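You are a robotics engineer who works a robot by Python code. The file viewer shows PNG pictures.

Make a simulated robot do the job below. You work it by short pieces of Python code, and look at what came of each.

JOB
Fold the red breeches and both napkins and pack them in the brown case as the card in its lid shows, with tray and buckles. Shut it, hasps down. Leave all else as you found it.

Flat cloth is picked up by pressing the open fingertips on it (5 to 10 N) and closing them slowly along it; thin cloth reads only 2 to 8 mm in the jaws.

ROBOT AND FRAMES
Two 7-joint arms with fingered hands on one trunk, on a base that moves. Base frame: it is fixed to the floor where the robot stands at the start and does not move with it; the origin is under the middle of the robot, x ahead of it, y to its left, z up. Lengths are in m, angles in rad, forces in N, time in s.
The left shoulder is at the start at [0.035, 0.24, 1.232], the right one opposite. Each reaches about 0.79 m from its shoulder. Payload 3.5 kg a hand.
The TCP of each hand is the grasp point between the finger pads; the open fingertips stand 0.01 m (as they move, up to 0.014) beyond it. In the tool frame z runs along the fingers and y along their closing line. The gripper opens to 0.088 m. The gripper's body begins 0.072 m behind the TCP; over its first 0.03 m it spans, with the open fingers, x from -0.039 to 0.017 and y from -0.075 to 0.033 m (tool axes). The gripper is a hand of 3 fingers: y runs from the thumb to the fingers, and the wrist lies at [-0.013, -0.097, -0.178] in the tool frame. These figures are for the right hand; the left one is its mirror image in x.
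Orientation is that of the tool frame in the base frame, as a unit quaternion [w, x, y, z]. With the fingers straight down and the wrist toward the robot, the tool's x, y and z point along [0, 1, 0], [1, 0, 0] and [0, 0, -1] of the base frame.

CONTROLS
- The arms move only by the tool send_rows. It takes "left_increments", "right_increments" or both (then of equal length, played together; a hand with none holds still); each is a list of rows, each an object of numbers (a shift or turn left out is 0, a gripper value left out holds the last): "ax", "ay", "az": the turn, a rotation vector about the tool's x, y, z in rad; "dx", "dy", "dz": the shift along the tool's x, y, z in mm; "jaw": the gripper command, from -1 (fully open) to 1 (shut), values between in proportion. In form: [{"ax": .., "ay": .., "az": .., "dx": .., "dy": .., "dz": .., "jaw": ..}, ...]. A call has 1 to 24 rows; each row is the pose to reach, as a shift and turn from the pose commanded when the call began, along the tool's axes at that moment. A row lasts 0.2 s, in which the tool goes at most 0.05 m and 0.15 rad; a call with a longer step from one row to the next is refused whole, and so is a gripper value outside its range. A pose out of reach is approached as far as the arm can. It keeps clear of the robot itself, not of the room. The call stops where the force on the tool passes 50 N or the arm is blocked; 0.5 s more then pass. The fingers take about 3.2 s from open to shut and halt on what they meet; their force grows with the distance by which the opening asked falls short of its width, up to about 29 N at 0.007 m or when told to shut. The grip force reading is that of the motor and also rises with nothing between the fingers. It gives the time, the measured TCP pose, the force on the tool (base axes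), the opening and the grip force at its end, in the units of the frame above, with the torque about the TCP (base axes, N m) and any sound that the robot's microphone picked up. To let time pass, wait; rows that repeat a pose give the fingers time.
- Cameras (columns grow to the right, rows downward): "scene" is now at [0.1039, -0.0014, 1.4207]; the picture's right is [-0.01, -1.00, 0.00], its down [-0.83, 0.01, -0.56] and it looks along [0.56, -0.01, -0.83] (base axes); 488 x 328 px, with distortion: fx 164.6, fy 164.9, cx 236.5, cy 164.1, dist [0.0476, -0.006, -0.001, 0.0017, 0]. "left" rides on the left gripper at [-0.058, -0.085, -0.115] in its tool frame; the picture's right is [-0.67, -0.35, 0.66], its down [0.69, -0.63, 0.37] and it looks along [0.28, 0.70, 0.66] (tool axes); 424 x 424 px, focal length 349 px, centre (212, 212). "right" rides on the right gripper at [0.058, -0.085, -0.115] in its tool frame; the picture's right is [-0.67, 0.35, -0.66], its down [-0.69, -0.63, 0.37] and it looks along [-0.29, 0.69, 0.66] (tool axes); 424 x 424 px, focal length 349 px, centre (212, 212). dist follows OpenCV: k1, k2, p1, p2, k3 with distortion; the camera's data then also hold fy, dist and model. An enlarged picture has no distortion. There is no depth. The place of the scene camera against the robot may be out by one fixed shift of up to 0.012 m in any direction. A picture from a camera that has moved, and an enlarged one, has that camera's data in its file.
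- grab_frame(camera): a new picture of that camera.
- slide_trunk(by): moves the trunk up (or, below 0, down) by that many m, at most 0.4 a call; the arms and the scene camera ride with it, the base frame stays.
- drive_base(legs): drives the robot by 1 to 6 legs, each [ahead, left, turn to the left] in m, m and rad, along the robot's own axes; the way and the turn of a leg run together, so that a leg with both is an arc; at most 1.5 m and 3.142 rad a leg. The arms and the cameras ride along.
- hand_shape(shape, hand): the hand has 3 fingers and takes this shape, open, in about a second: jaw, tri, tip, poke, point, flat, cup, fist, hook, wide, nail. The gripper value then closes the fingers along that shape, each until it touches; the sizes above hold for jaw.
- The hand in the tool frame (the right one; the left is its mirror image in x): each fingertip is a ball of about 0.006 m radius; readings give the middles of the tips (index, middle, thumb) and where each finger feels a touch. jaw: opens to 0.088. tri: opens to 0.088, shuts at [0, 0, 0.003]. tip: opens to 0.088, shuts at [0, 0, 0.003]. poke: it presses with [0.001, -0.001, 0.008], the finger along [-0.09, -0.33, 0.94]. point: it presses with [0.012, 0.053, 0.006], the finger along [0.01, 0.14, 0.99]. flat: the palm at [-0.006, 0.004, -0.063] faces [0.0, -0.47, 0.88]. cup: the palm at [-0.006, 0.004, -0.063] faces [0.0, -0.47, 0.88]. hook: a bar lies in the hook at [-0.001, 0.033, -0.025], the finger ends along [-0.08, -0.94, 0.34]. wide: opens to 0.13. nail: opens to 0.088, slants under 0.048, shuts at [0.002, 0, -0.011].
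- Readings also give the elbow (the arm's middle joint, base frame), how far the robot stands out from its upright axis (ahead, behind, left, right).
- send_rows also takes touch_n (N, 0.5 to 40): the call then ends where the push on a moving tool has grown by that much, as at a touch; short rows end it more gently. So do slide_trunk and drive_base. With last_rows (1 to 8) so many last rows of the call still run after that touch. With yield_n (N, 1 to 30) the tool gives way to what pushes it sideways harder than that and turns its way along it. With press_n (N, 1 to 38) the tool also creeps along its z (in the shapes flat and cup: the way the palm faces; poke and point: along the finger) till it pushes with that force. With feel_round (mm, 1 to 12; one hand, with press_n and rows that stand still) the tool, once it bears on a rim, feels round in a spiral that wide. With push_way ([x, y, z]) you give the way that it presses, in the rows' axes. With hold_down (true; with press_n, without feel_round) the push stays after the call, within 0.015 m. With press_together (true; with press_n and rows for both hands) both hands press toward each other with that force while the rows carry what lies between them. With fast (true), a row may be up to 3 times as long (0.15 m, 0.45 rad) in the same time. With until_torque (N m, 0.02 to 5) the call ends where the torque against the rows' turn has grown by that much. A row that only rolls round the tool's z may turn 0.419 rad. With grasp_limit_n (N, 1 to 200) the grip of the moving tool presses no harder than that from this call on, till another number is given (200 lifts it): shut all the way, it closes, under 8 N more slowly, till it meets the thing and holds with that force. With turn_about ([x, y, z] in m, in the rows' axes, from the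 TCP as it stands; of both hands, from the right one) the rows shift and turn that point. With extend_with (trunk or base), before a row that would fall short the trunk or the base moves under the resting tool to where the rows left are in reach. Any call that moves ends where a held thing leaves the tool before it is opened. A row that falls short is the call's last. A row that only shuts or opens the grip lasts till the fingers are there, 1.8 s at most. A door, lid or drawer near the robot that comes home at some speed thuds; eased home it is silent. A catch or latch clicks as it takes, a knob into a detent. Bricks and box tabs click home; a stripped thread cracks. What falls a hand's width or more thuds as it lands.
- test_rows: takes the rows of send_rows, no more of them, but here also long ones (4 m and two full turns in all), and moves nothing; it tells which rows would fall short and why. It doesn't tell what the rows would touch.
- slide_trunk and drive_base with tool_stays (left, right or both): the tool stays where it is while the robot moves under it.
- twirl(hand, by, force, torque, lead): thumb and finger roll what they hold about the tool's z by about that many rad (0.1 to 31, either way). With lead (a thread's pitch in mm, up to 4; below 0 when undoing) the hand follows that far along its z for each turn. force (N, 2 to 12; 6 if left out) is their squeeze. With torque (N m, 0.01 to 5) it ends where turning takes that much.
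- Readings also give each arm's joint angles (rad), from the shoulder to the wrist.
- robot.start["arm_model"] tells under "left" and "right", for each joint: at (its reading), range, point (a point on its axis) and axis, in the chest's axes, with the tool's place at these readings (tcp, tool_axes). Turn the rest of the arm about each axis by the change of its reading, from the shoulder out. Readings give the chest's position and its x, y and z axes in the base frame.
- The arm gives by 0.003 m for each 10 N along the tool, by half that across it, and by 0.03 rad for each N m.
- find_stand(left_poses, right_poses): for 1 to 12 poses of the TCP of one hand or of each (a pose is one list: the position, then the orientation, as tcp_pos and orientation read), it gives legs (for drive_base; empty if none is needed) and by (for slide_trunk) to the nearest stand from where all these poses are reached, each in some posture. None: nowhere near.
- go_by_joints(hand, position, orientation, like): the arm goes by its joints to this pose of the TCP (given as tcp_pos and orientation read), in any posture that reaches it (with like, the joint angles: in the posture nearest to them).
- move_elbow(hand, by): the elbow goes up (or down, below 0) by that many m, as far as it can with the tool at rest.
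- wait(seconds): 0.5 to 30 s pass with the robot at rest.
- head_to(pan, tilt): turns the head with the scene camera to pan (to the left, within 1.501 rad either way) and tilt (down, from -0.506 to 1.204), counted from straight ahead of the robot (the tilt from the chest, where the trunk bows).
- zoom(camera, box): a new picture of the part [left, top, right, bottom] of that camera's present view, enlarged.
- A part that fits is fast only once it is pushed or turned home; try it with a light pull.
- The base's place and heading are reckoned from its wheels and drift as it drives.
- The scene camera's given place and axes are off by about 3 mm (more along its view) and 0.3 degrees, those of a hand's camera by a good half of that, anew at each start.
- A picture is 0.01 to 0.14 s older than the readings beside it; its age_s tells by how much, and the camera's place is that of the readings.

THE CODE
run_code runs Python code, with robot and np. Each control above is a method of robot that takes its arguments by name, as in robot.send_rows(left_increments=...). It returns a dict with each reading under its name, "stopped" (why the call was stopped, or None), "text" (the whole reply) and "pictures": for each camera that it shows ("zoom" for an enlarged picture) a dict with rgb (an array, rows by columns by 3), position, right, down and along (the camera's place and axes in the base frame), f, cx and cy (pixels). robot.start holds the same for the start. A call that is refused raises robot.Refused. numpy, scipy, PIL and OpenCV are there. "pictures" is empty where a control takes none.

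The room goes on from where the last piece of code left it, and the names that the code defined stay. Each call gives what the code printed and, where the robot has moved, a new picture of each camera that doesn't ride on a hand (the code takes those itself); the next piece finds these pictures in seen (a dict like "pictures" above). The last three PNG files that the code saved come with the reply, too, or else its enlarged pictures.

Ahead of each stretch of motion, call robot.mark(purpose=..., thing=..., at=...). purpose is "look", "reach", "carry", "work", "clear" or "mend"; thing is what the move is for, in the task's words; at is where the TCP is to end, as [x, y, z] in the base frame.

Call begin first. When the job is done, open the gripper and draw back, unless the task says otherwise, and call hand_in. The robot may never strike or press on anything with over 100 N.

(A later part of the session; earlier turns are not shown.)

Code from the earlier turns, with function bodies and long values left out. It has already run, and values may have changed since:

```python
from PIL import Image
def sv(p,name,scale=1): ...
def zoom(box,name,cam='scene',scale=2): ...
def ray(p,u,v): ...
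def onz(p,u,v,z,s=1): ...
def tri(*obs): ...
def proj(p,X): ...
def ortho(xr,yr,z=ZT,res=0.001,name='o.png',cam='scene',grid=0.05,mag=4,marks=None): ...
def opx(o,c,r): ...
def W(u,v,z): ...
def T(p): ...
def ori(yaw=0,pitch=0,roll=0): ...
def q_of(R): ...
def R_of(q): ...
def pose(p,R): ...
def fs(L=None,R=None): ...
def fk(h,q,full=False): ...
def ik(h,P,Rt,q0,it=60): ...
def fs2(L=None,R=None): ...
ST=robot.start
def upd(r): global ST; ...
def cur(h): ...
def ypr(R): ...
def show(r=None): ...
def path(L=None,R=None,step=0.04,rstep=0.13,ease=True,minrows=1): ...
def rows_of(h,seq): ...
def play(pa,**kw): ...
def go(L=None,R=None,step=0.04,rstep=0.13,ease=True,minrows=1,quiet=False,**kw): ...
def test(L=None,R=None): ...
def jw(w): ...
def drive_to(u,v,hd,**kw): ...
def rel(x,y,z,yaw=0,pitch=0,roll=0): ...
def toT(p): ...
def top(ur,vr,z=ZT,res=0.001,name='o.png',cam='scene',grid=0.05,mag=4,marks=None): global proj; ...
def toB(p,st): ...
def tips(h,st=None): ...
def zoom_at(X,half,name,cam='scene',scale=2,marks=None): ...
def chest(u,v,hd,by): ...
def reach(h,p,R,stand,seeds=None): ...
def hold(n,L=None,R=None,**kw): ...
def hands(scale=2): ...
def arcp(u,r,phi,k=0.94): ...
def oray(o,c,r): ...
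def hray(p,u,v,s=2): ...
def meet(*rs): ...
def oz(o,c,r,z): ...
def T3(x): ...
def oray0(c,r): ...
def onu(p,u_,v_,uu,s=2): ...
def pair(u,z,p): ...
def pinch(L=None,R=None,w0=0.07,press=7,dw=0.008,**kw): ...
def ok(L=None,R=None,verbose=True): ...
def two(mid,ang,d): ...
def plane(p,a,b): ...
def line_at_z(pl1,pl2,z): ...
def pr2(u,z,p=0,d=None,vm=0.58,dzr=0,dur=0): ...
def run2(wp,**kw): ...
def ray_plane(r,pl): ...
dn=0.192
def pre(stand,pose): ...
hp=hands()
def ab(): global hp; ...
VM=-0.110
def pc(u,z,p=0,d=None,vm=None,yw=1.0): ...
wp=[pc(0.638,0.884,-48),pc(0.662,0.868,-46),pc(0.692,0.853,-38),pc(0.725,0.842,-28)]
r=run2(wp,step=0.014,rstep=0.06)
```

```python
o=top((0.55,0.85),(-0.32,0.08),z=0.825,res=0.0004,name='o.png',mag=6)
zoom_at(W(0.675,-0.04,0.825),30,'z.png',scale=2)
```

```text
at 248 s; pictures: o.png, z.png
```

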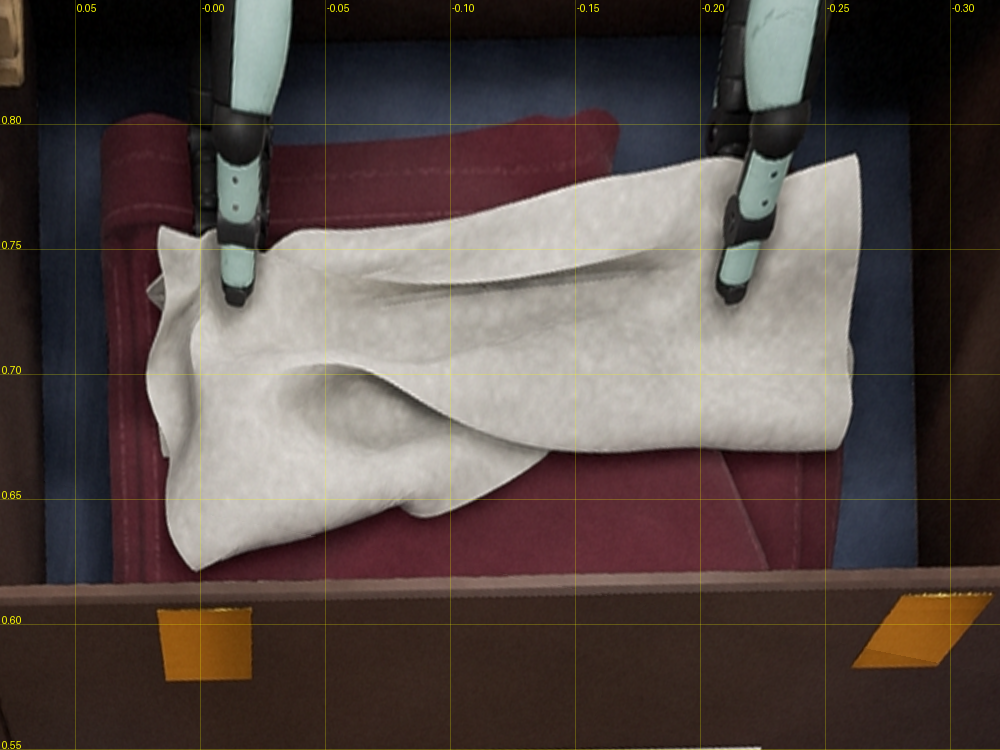

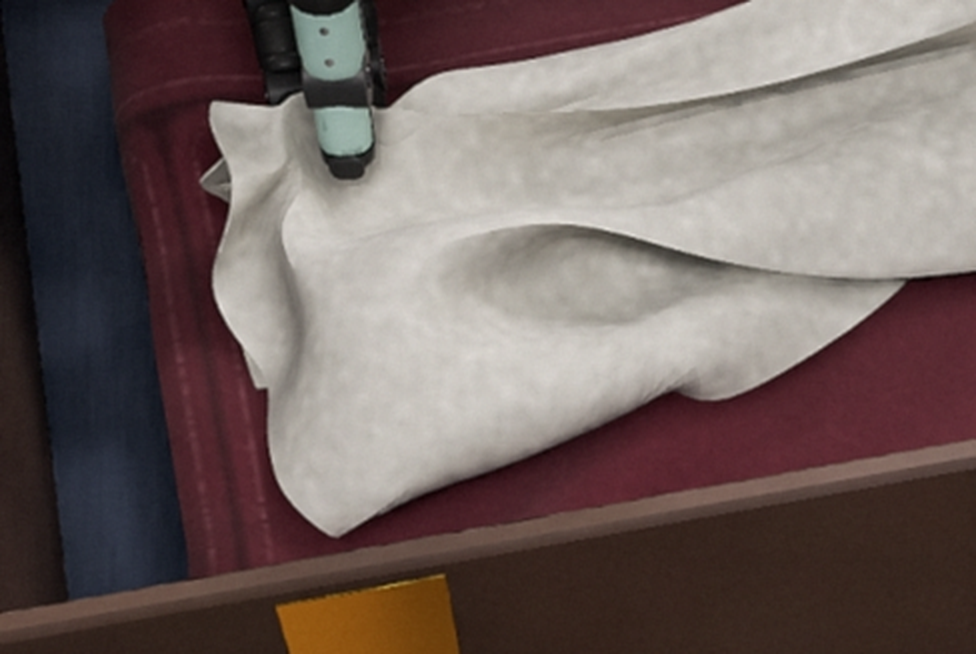

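```python
import glob,os
print(sorted(glob.glob('*.png'),key=os.path.getmtime)[-60:])
print(robot.start['pictures'].keys())
```

```text
['card.png', 'case.png', 'br.png', 'd.png', 'c.png', 's.png', 'z0.png', 'o2.png', 'ab.png', 'o.png', 'z.png']
dict_keys(['scene', 'right', 'left'])
at 248 s; pictures: none, as the robot has not moved
```

View card.png

```text
The path card.png is not an absolute path, it should start with `/`. Maybe you meant /card.png?
```

```python
print(os.path.abspath('card.png'));Image.open('card.png').save('card2.png')
```

```text
/workdir/runs/start0/card.png
at 248 s; pictures: card2.png
```

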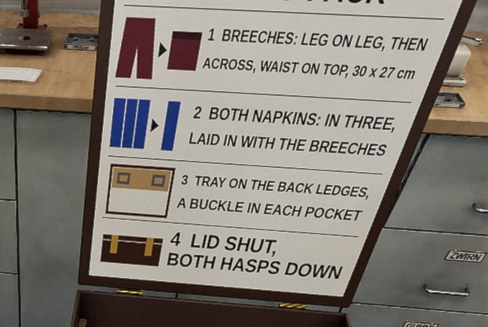

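```python
S2=(0.085,0.52,0)
La,Ra=pr2(0.52,1.135,15,vm=0.53)
Lp,Rp=pre(S2,La),pre(S2,Ra);print(T(Lp[0]),T(Rp[0]))
wp=[pc(0.70,0.90,-22),pc(0.66,1.03,-8),pc(0.63,1.125,5,vm=-0.09,yw=-2),(Lp,Rp)]
robot.mark(purpose='mend',thing='white napkin',at=[float(x) for x in Ra[0]])
r=run2(wp,step=0.035)
zoom_at((Lp[0]+Rp[0])/2-np.array([0,0,0.07]),90,'z.png',scale=2)
```

```text
[0.5515 0.0587 1.135 ] [ 0.53   -0.1321  1.135 ]
t 251.5 stopped: None
  left T [0.552  0.0585 1.1356] ypr [-6.3 14.8 -0.1] F [-0.5, -1.4, -0.8] w 0.0 g 29.6 elb [0.43 0.37 1.31] q [ 2.12  1.2  -1.36  2.38  1.79 -1.83  2.27]
  right T [ 0.5285 -0.1303  1.1343] ypr [-6.5 15.1 -0.2] F [0.9, 0.6, -2.2] w 0.0 g 29.3 elb [ 0.36 -0.41  1.3 ] q [ 2.08  1.09 -1.3   2.35  1.83 -1.94  2.36]
  base [0.1074 0.0019] -6.4 chest [ 0.1255 -0.0012  1.1408] bow 0.152 trunk [-0.218, 0.237] out [0.46, 0.26, 0.47, 0.44]
  > left joints allow a turn about the tool's z of: [2.269, -1.222]
  > right joints allow a turn about the tool's z of: [1.222, -2.443]
at 252 s; pictures: scene, z.png
```

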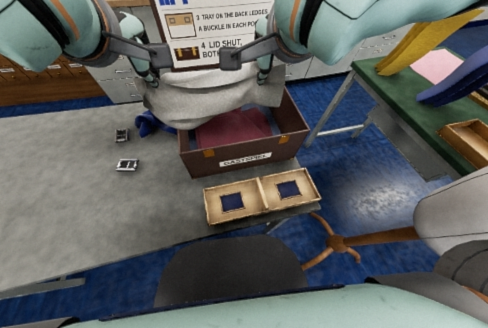

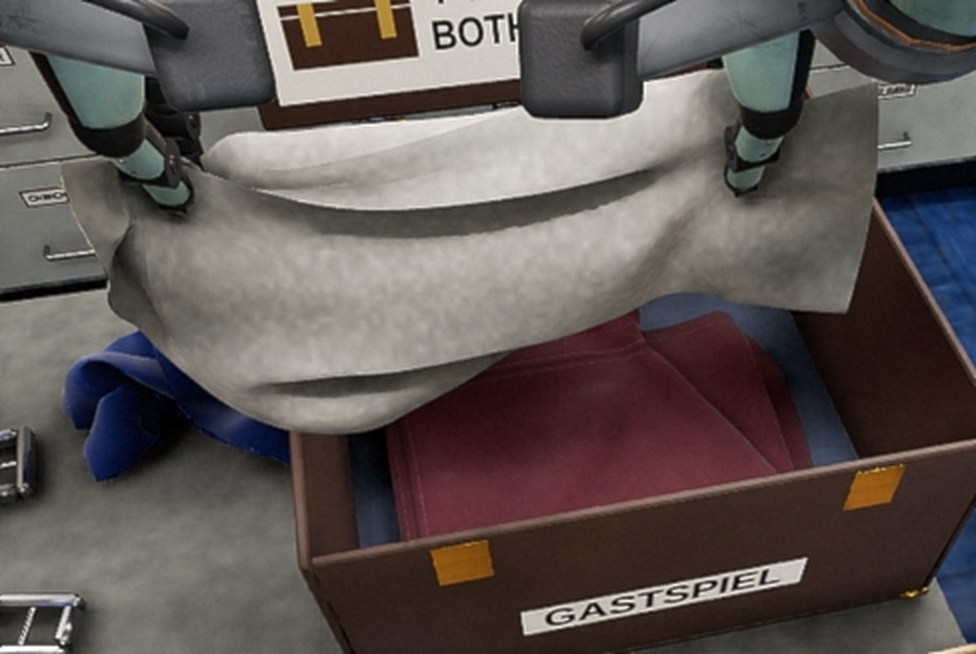

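```python
r=drive_to(*S2)
m=(cur('left')[0]+cur('right')[0])/2
zoom_at(m-np.array([0,0,0.07]),90,'z.png',scale=2);ab()
```

```text
t 257.5 stopped: None
  left T [0.5293 0.6192 1.1358] ypr [-0.7 14.8 -0. ] F [-0.7, -0.9, -1.4] w 0.0 g 29.0 elb [0.37 0.92 1.31] q [ 2.12  1.2  -1.36  2.38  1.79 -1.83  2.27]
  right T [0.5248 0.4294 1.1345] ypr [-1.  15.1 -0.2] F [0.6, 2.5, -1.3] w 0.0 g 29.4 elb [0.38 0.14 1.3 ] q [ 2.08  1.09 -1.3   2.34  1.83 -1.94  2.36]
  base [0.0934 0.5208] -0.9 chest [0.1106 0.5185 1.1408] bow 0.152 trunk [-0.218, 0.236] out [0.46, 0.26, 0.47, 0.44]
at 259 s; pictures: scene, z.png, ab.png
```

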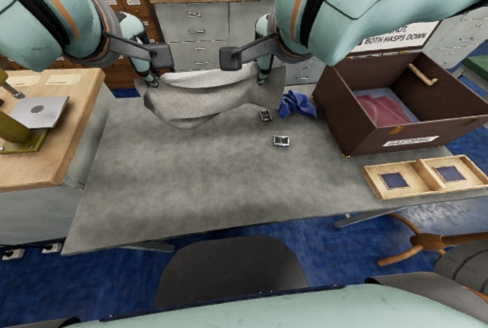

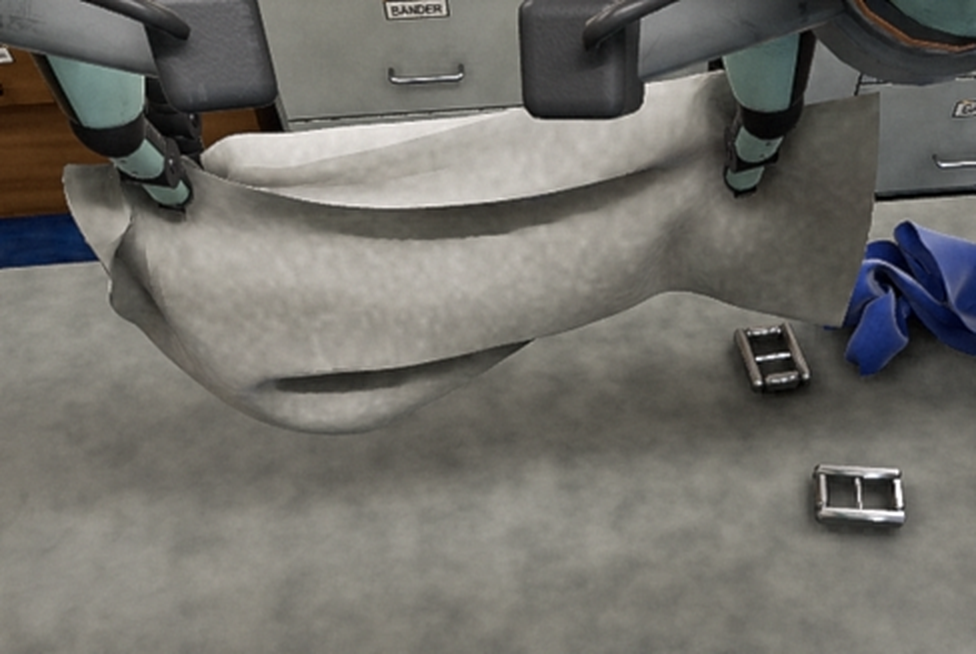

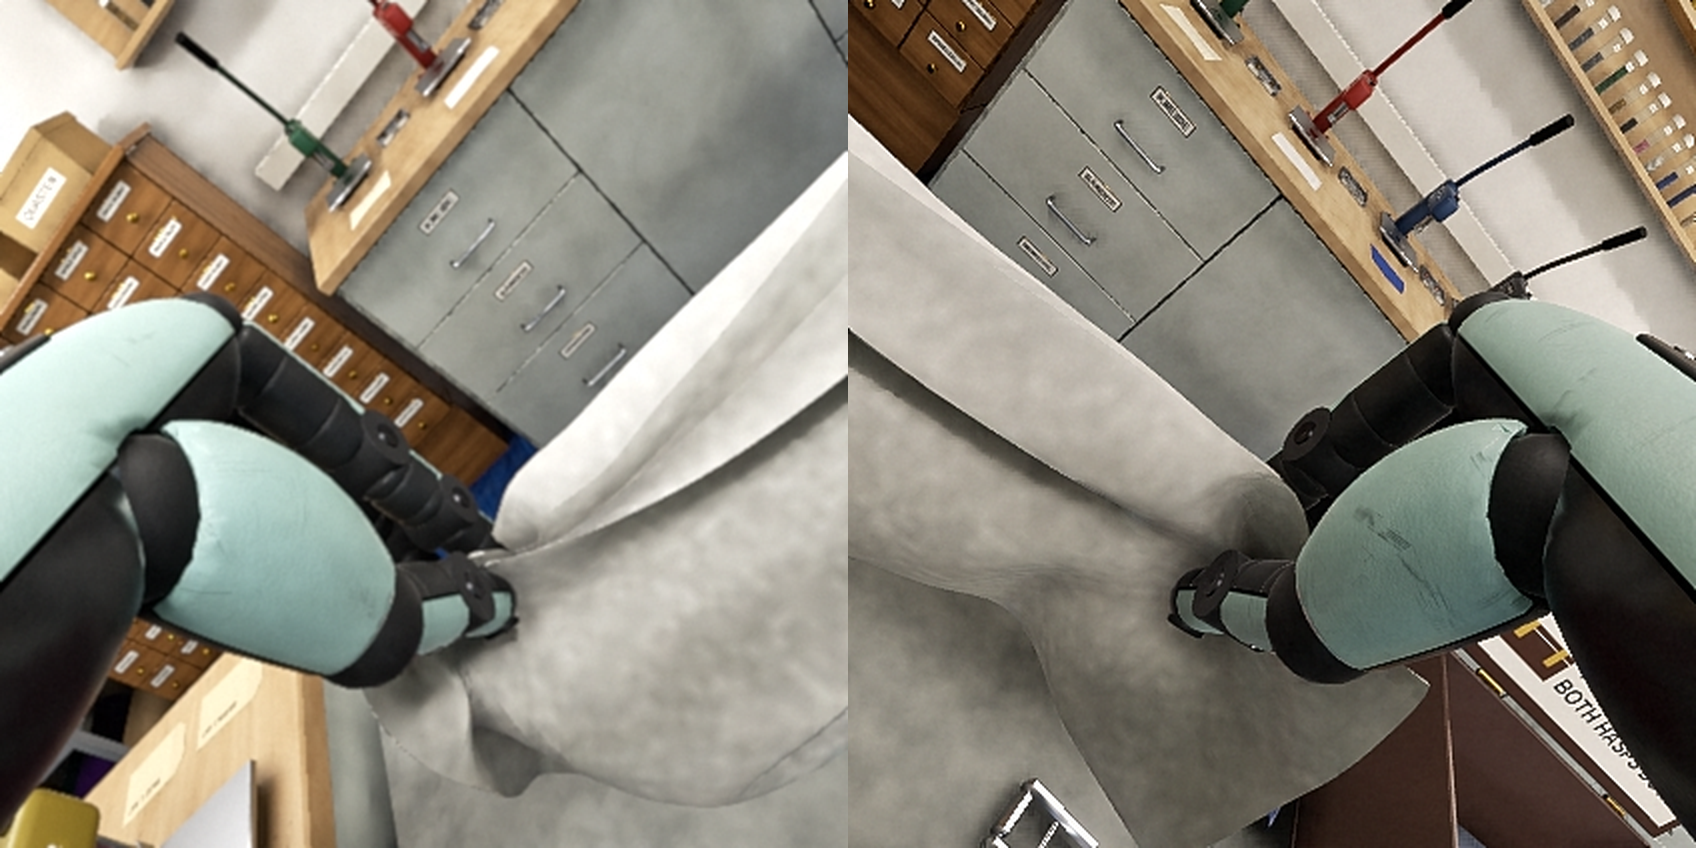

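```python
vm=0.555
wp=[pr2(0.545,0.99,25,vm=vm),pr2(0.565,0.915,32,vm=vm),pr2(0.62,0.865,34,vm=vm),pr2(0.615,0.838,26,vm=vm),pr2(0.60,0.820,10,vm=vm)]
robot.mark(purpose='mend',thing='white napkin',at=[float(x) for x in wp[-1][1][0]])
r=run2(wp,step=0.03)
o=top((0.42,0.78),(0.34,0.78),z=0.802,res=0.0005,name='o.png',mag=5);ab()
```

```text
t 261.8 stopped: None
  left T [0.5401 0.6474 1.0344] ypr [-0.3 21.6 -0. ] F [0.3, -2.1, -0.8] w 0.0 g 28.9 elb [0.39 0.86 0.96] q [ 0.87  0.54 -0.45  2.51  1.48 -2.87  2.18]
  right T [0.5411 0.4595 1.0147] ypr [-0.2 23.3  0. ] F [0.9, 1.6, -1.3] w 0.0 g 28.9 elb [0.44 0.18 1.23] q [ 1.86  0.84 -1.57  2.4   1.34 -2.08  2.72]
  base [0.0935 0.5206] -0.9 chest [0.1105 0.5205 1.1412] bow 0.151 trunk [-0.218, 0.236] out [0.47, 0.26, 0.42, 0.4]
  > left hand out of reach, approached as far as the arm can: row 5 (row 5: joint 4, 6 at its end (1 is at the shoulder); short by 0.02 m and 0.017 rad)
  > left joints allow a turn about the tool's z of: [0.0, 0.0]
  > right joints allow a turn about the tool's z of: [0.175, -1.396]
at 264 s; pictures: scene, o.png, ab.png
```

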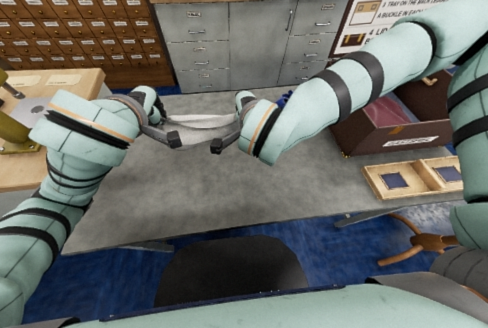

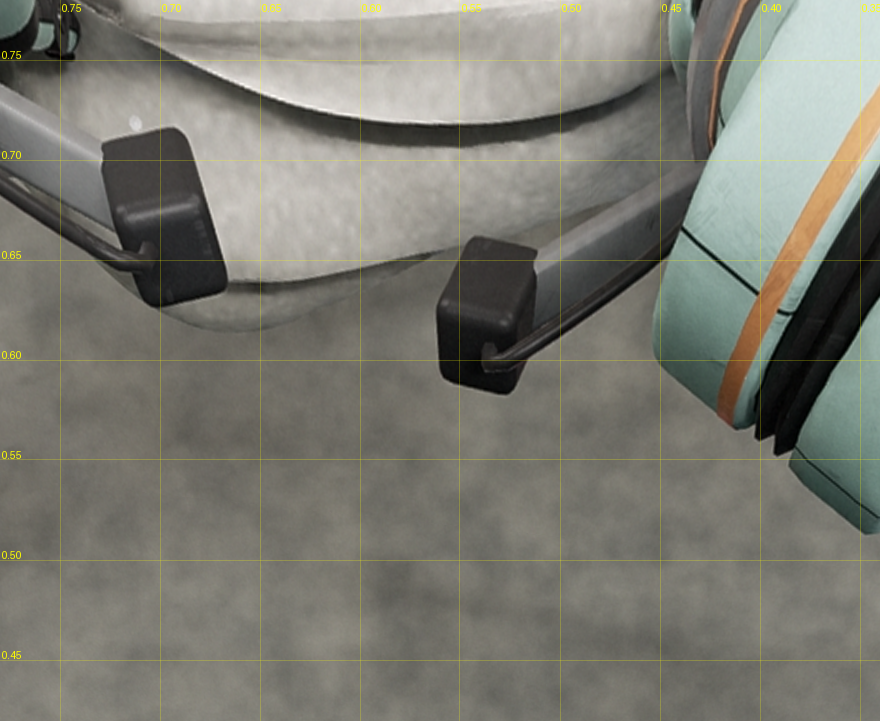

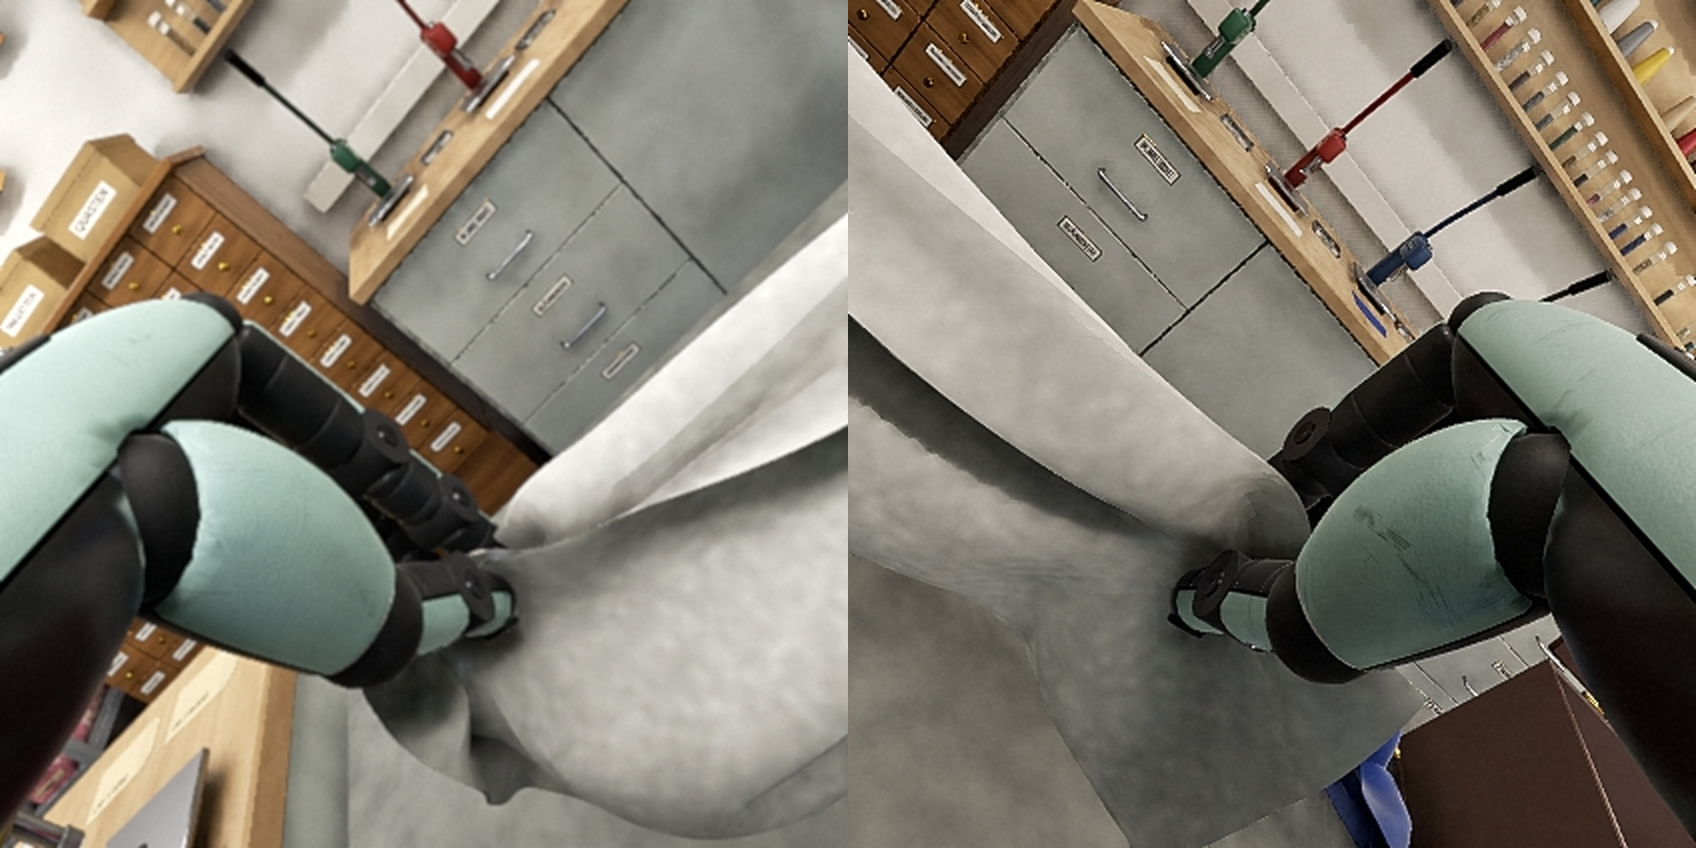

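```python
for wp in ([pr2(0.60,0.98,18,vm=vm),pr2(0.625,0.915,26,vm=vm),pr2(0.68,0.865,30,vm=vm),pr2(0.675,0.838,24,vm=vm),pr2(0.66,0.820,10,vm=vm)],):
    L,R=[w[0] for w in wp],[w[1] for w in wp]
    print(ok(L,R))
    st=(0.0935,0.5206,-0.9,-0.09)
    for l,r_ in wp: print(reach('left',*l,st),reach('right',*r_,st))
```

```text
True
(np.float64(0.57), np.float64(0.311), 0.27, 0.094, array([0.33, 0.78, 0.89]), array([ 0.65,  0.18, -0.23,  2.25,  0.7 , -2.24,  1.21])) (0.7, np.float64(0.346), 0.4, 0.08, array([0.34, 0.29, 0.9 ]), array([ 0.76,  0.08, -0.42,  2.11,  0.6 , -2.25,  1.35]))
(np.float64(0.67), np.float64(0.334), 0.37, 0.091, array([0.27, 0.8 , 0.86]), array([ 0.45,  0.2 , -0.31,  2.14,  0.27, -1.63,  0.97])) (0.7, np.float64(0.367), 0.48, 0.161, array([0.39, 0.17, 0.98]), array([ 0.99,  0.6 , -1.  ,  2.03,  0.58, -1.87,  1.9 ]))
(0.7, np.float64(0.399), 0.64, 0.171, array([0.35, 0.9 , 0.95]), array([ 0.75,  0.68, -0.82,  1.88,  0.24, -1.39,  1.62])) (0.7, np.float64(0.427), 0.76, 0.148, array([0.38, 0.19, 0.96]), array([ 0.92,  0.52, -0.99,  1.75,  0.25, -1.51,  1.75]))
(0.7, np.float64(0.409), 0.68, 0.167, array([0.35, 0.9 , 0.94]), array([ 0.73,  0.65, -0.8 ,  1.83,  0.32, -1.39,  1.56])) (0.7, np.float64(0.437), 0.81, 0.144, array([0.38, 0.19, 0.95]), array([ 0.9 ,  0.49, -0.96,  1.7 ,  0.33, -1.5 ,  1.7 ]))
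(0.7, np.float64(0.419), 0.73, 0.164, array([0.36, 0.89, 0.94]), array([ 0.77,  0.63, -0.75,  1.78,  0.65, -1.54,  1.47])) (0.7, np.float64(0.447), 0.86, 0.142, array([0.38, 0.2 , 0.95]), array([ 0.93,  0.47, -0.91,  1.65,  0.64, -1.6 ,  1.61]))
at 266 s; pictures: scene
```

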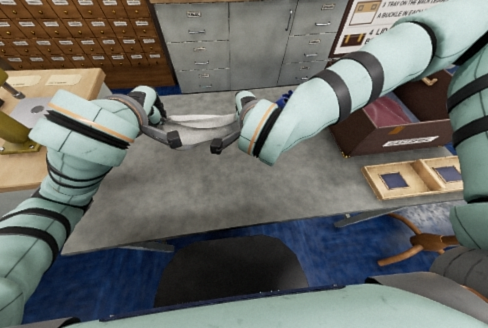

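```python
robot.mark(purpose='mend',thing='white napkin',at=[float(x) for x in wp[-1][1][0]])
r=run2([pr2(0.625,0.96,18,vm=vm)],step=0.03)
if ST['left_elbow'][2]<1.0:
    r=upd(robot.move_elbow(hand='left',by=float(1.08-ST['left_elbow'][2])));show(r)
```

```text
t 268.2 stopped: None
  left T [0.625  0.6508 0.9612] ypr [ 0.1 18.   0. ] F [-1.0, -1.9, -0.7] w 0.0 g 29.1 elb [0.37 0.9  0.97] q [ 0.83  0.67 -0.57  2.18  0.91 -2.03  1.65]
  right T [0.6249 0.459  0.9604] ypr [-0.1 18.1  0. ] F [0.1, 1.3, -2.0] w 0.0 g 30.0 elb [0.44 0.17 1.18] q [ 1.69  0.82 -1.55  2.06  1.09 -1.7   2.32]
  base [0.0935 0.5206] -0.9 chest [0.1113 0.5206 1.1403] bow 0.153 trunk [-0.218, 0.236] out [0.56, 0.26, 0.45, 0.41]
  > left joints allow a turn about the tool's z of: [5.411, -1.222]
  > right joints allow a turn about the tool's z of: [0.524, -1.047]
t 269.3 stopped: None
  left T [0.624  0.6509 0.9604] ypr [ 0.1 18.1 -0. ] F [-0.9, -2.0, -1.0] w 0.0 g 29.1 elb [0.4  0.94 1.08] q [ 1.15  0.97 -1.    2.19  0.99 -1.82  1.97]
  right T [0.625  0.4587 0.9599] ypr [-0.1 18.1  0. ] F [1.2, 1.3, -2.1] w 0.0 g 29.0 elb [0.44 0.17 1.18] q [ 1.68  0.82 -1.55  2.06  1.08 -1.69  2.32]
  base [0.0935 0.5206] -0.9 chest [0.1108 0.5206 1.1412] bow 0.151 trunk [-0.218, 0.236] out [0.56, 0.26, 0.49, 0.41]
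at 269 s; pictures: scene
```

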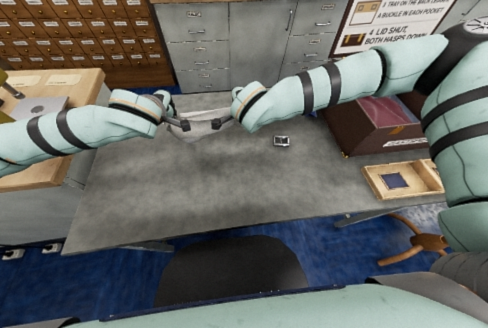

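```python
p=seen['scene']
for px in [(72,180),(103,70),(0,190)]:
    print(px,[T(onz(p,*px,z)).round(3).tolist() for z in (0.85,0.9,0.95)])
wp=[pr2(0.632,0.915,26,vm=vm),pr2(0.68,0.865,30,vm=vm),pr2(0.675,0.838,24,vm=vm),pr2(0.66,0.820,10,vm=vm)]
r=run2(wp,step=0.025)
o=top((0.48,0.82),(0.34,0.78),z=0.802,res=0.0005,name='o.png',mag=5);ab()
```

```text
(72, 180) [[0.505, 0.964, 0.85], [0.477, 0.916, 0.9], [0.449, 0.867, 0.95]]
(103, 70) [[1.057, 1.019, 0.85], [0.97, 0.964, 0.9], [0.883, 0.91, 0.95]]
(0, 190) [[0.494, 1.139, 0.85], [0.467, 1.072, 0.9], [0.44, 1.005, 0.95]]
t 274.7 stopped: None
  left T [0.6617 0.6511 0.8198] ypr [-0.2 10.3 -0.1] F [-1.2, -2.0, -1.4] w 0.0 g 29.3 elb [0.4  0.92 1.03] q [ 1.07  0.84 -1.2   1.81  0.74 -1.41  1.82]
  right T [0.6594 0.4595 0.8204] ypr [0.1 9.9 0.1] F [0.0, 1.6, -0.3] w 0.0 g 29.1 elb [0.45 0.2  1.12] q [ 1.54  0.64 -1.72  1.69  0.87 -1.32  2.19]
  base [0.0935 0.5206] -0.9 chest [0.111  0.5208 1.1414] bow 0.152 trunk [-0.218, 0.236] out [0.6, 0.26, 0.46, 0.38]
  > left joints allow a turn about the tool's z of: [0.873, -1.745]
  > right joints allow a turn about the tool's z of: [0.873, -2.618]
at 277 s; pictures: scene, o.png, ab.png
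```

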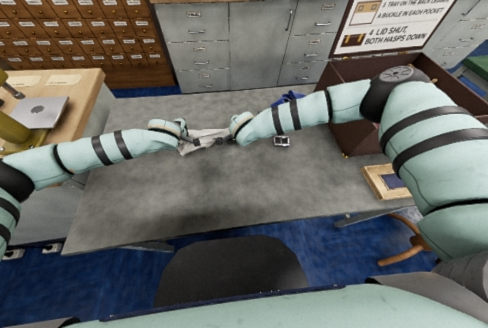

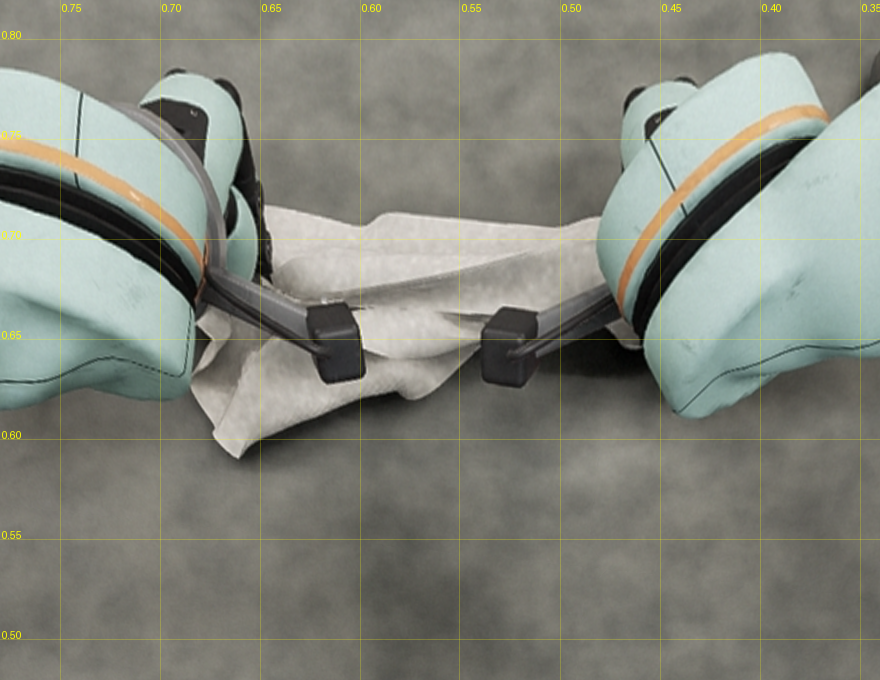

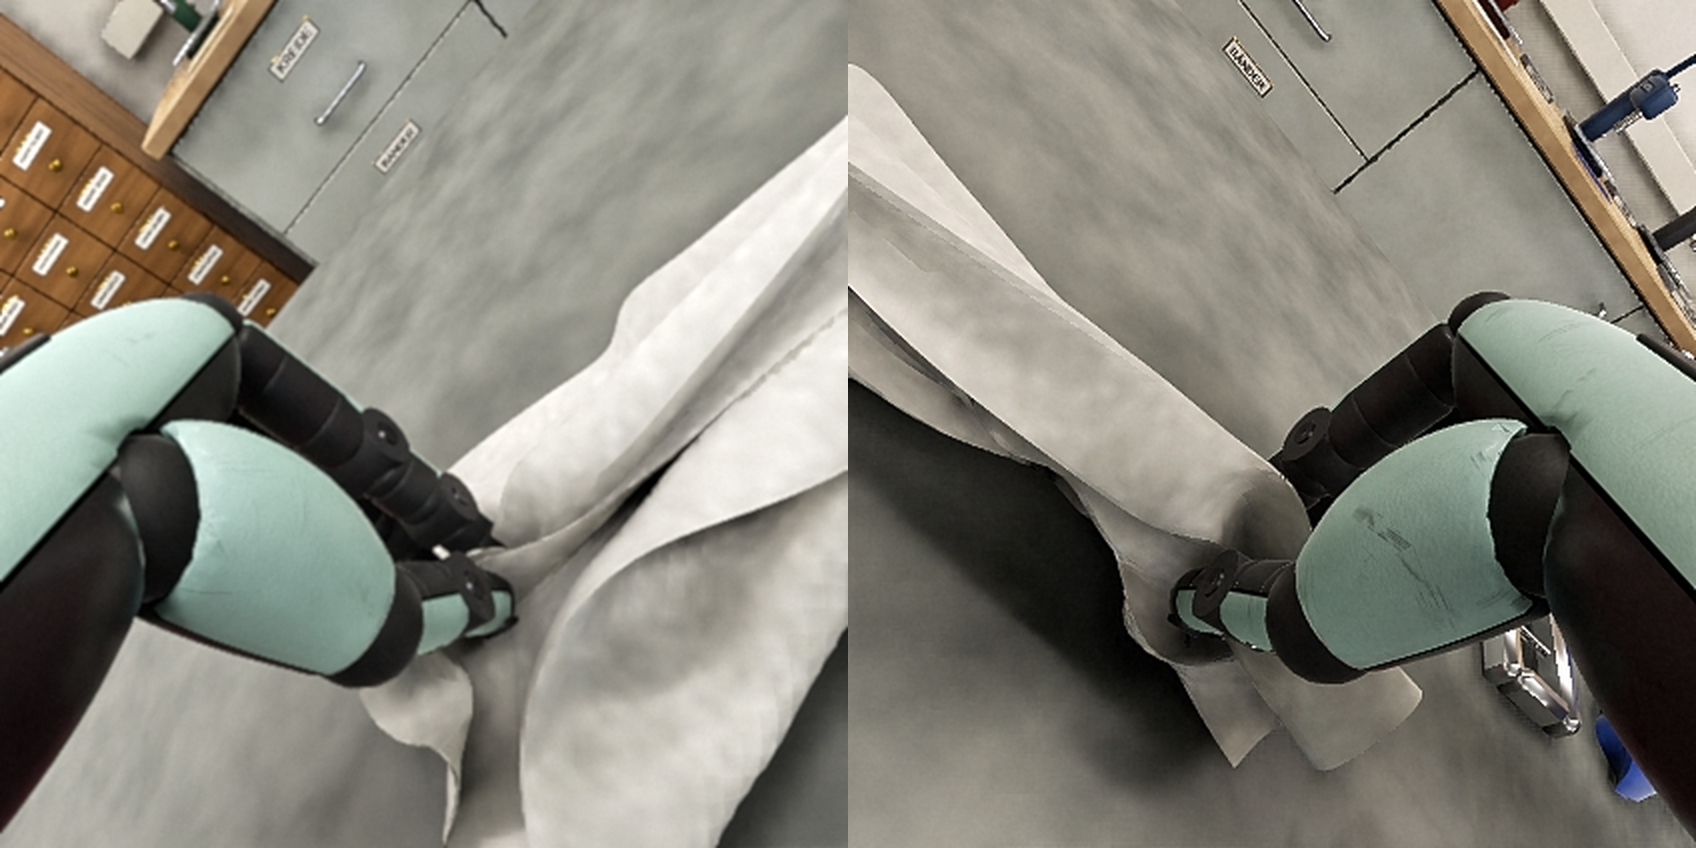

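```python
robot.mark(purpose='mend',thing='white napkin',at=[float(x) for x in W(0.70,0.41,0.87)])
j4=jw(0.04)
hold(1,L=jw(0.025),R=jw(0.025))
L=[(W(0.664,0.655,0.855),ori(0,4,0),jw(0.035)),(W(0.70,0.70,0.885),ori(0,-10,0),j4)]
R=[(W(0.662,0.455,0.855),ori(0,4,0),jw(0.035)),(W(0.70,0.40,0.885),ori(0,-10,0),j4)]
if ok(L,R): go(L,R,step=0.025)
o=top((0.52,0.82),(0.34,0.78),z=0.803,res=0.0005,name='o.png',mag=6);ab()
```

```text
t 278.1 stopped: None
  left T [0.6617 0.6512 0.8199] ypr [-0.2 10.3 -0.1] F [-1.2, -1.8, -1.4] w 0.0259 g 0.1 elb [0.4  0.92 1.03] q [ 1.07  0.84 -1.2   1.81  0.74 -1.41  1.82]
  right T [0.6594 0.4594 0.8203] ypr [0.1 9.9 0.1] F [0.0, 1.3, -0.5] w 0.0246 g 0.0 elb [0.45 0.2  1.12] q [ 1.54  0.64 -1.72  1.69  0.87 -1.31  2.19]
  base [0.0935 0.5206] -0.9 chest [0.1111 0.5209 1.1414] bow 0.152 trunk [-0.218, 0.236] out [0.61, 0.26, 0.46, 0.38]
  > left_mean force: [-1.23, -1.75, -1.3]
  > right_mean force: [0.0, 1.44, -0.4]
  > left joints allow a turn about the tool's z of: [0.873, -1.745]
  > right joints allow a turn about the tool's z of: [0.873, -2.618]
t 279.8 stopped: None
  left T [0.6999 0.7005 0.8848] ypr [  0.1 -10.3   0.1] F [-2.6, -0.5, -1.5] w 0.039 g 0.0 elb [0.43 0.91 1.1 ] q [ 1.31  0.91 -1.12  1.52  1.46 -1.46  1.37]
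  right T [0.7003 0.4003 0.8856] ypr [  0.3 -10.3  -0.1] F [-1.3, 1.4, -0.8] w 0.0394 g 0.1 elb [0.45 0.18 1.17] q [ 1.69  0.77 -1.65  1.42  1.59 -1.16  1.46]
  base [0.0935 0.5206] -0.9 chest [0.1123 0.5205 1.1398] bow 0.154 trunk [-0.218, 0.236] out [0.67, 0.26, 0.46, 0.4]
  > left joints allow a turn about the tool's z of: [1.571, -1.745]
  > right joints allow a turn about the tool's z of: [1.396, -1.571]
at 280 s; pictures: scene, o.png, ab.png
```

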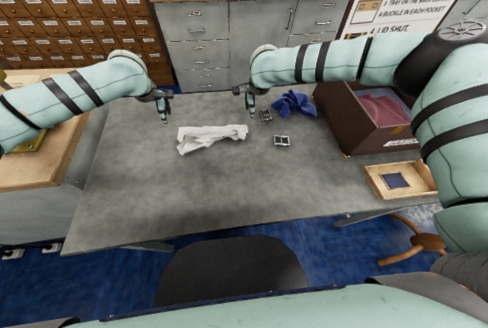

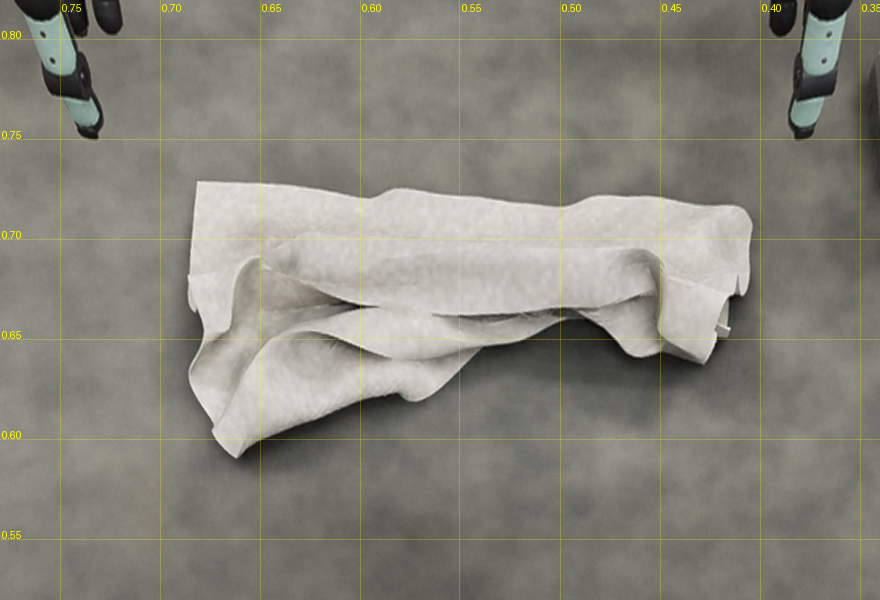

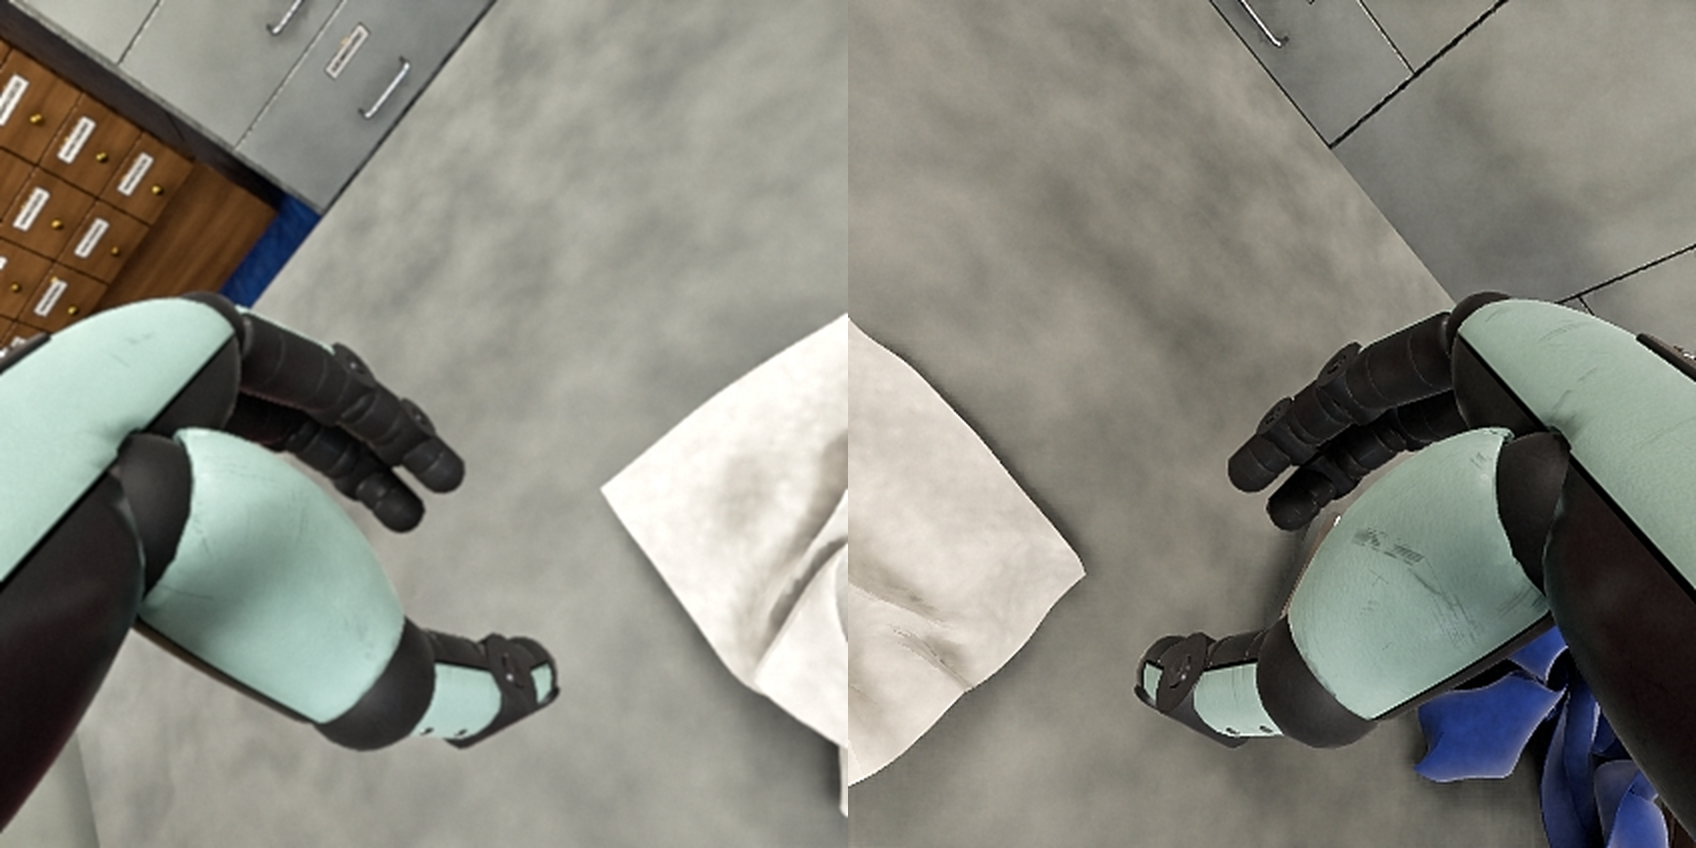

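```python
print(meet(oray(o,198,182),hray(hp['left'],601,489)))
print(meet(oray(o,751,218),hray(hp['right'],1086-848,574)))
for c,px in (('left',(601,489)),('right',(1086-848,574))):
    o_,d_=hray(hp[c],*px);print([(o_+d_*(z-o_[2])/d_[2]).round(4).tolist() for z in (0.80,0.805,0.81)])
zoom_at(W(0.69,0.43,0.81),17,'z.png',scale=2)
zoom_at(W(0.69,0.66,0.81),17,'z0.png',scale=2)
```

```text
(array([0.7206, 0.6794, 0.8116]), [0.0013, 0.0013])
(array([0.697 , 0.4078, 0.8184]), [0.0002, 0.0002])
[[0.7251, 0.6829, 0.8], [0.7231, 0.682, 0.805], [0.721, 0.681, 0.81]]
[[0.7025, 0.4033, 0.8], [0.701, 0.4046, 0.805], [0.6995, 0.4059, 0.81]]
at 280 s; pictures: z.png, z0.png
```

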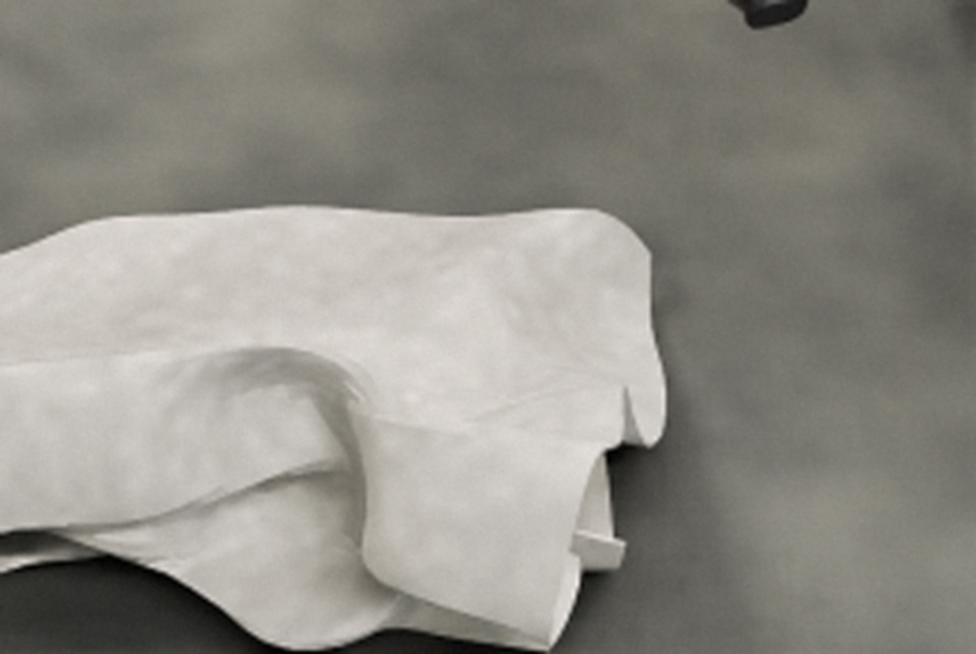

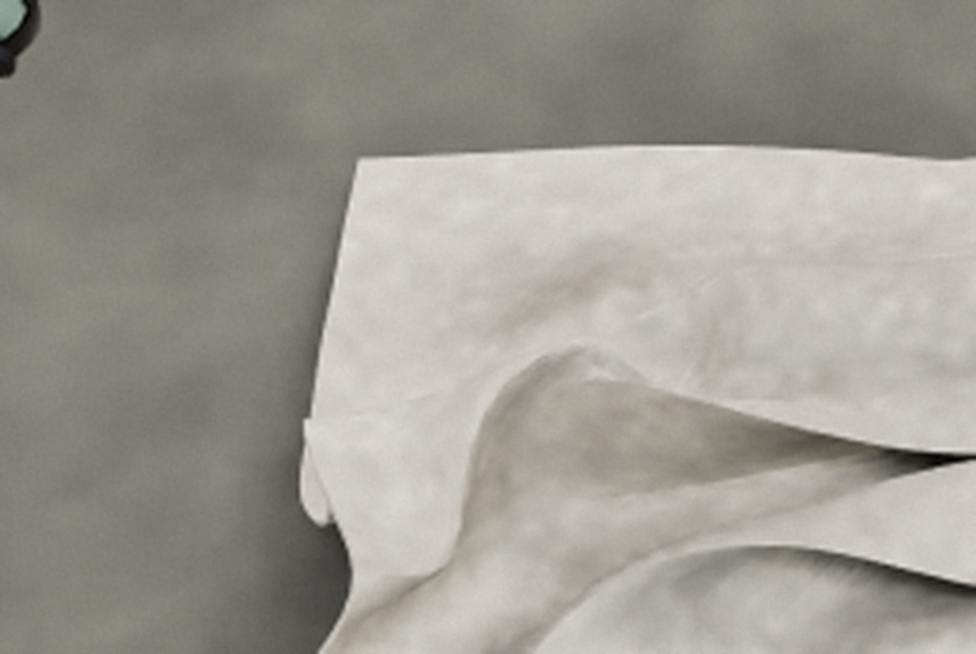

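```python
j36=jw(0.036)
L=[(W(0.722,0.668,0.845),ori(0,-20,0),j36),(W(0.718,0.664,0.8195),ori(0,-22,0),j36),(W(0.705,0.664,0.8190),ori(0,-22,0),j36)]
R=[(W(0.706,0.420,0.845),ori(0,-20,0),j36),(W(0.702,0.424,0.8205),ori(0,-22,0),j36),(W(0.688,0.424,0.8200),ori(0,-22,0),j36)]
robot.mark(purpose='reach',thing='white napkin',at=[float(x) for x in R[-1][0]])
if ok(L,R): go(L,R,step=0.014)
print(tips('left'),tips('right'))
ab();zoom_at(W(0.69,0.545,0.81),45,'z.png',scale=2)
```

```text
t 281.9 stopped: None
  left T [0.7055 0.6641 0.8185] ypr [ -0.  -21.8  -0. ] F [-0.6, -0.7, -0.6] w 0.0358 g 0.1 elb [0.45 0.85 1.07] q [ 1.31  0.66 -1.15  1.14  1.57 -1.48  1.21]
  right T [0.6886 0.4236 0.8195] ypr [ -0.2 -21.6  -0.2] F [0.8, 0.3, 0.2] w 0.0358 g 0.0 elb [0.46 0.23 1.12] q [ 1.58  0.58 -1.62  1.14  1.78 -1.22  1.3 ]
  base [0.0935 0.5206] -0.9 chest [0.1124 0.5206 1.1398] bow 0.154 trunk [-0.218, 0.236] out [0.67, 0.26, 0.4, 0.36]
  > left joints allow a turn about the tool's z of: [1.047, -1.047]
  > right joints allow a turn about the tool's z of: [0.873, -1.047]
[[0.8220287  0.53389138 0.80744375]
 [0.82551066 0.54892741 0.80756021]
 [0.77965569 0.54617208 0.82477156]] [[0.76895843 0.30917828 0.80824292]
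 [0.76725254 0.29476218 0.80811709]
 [0.72513255 0.31085391 0.82577985]]
at 282 s; pictures: scene, ab.png, z.png
```

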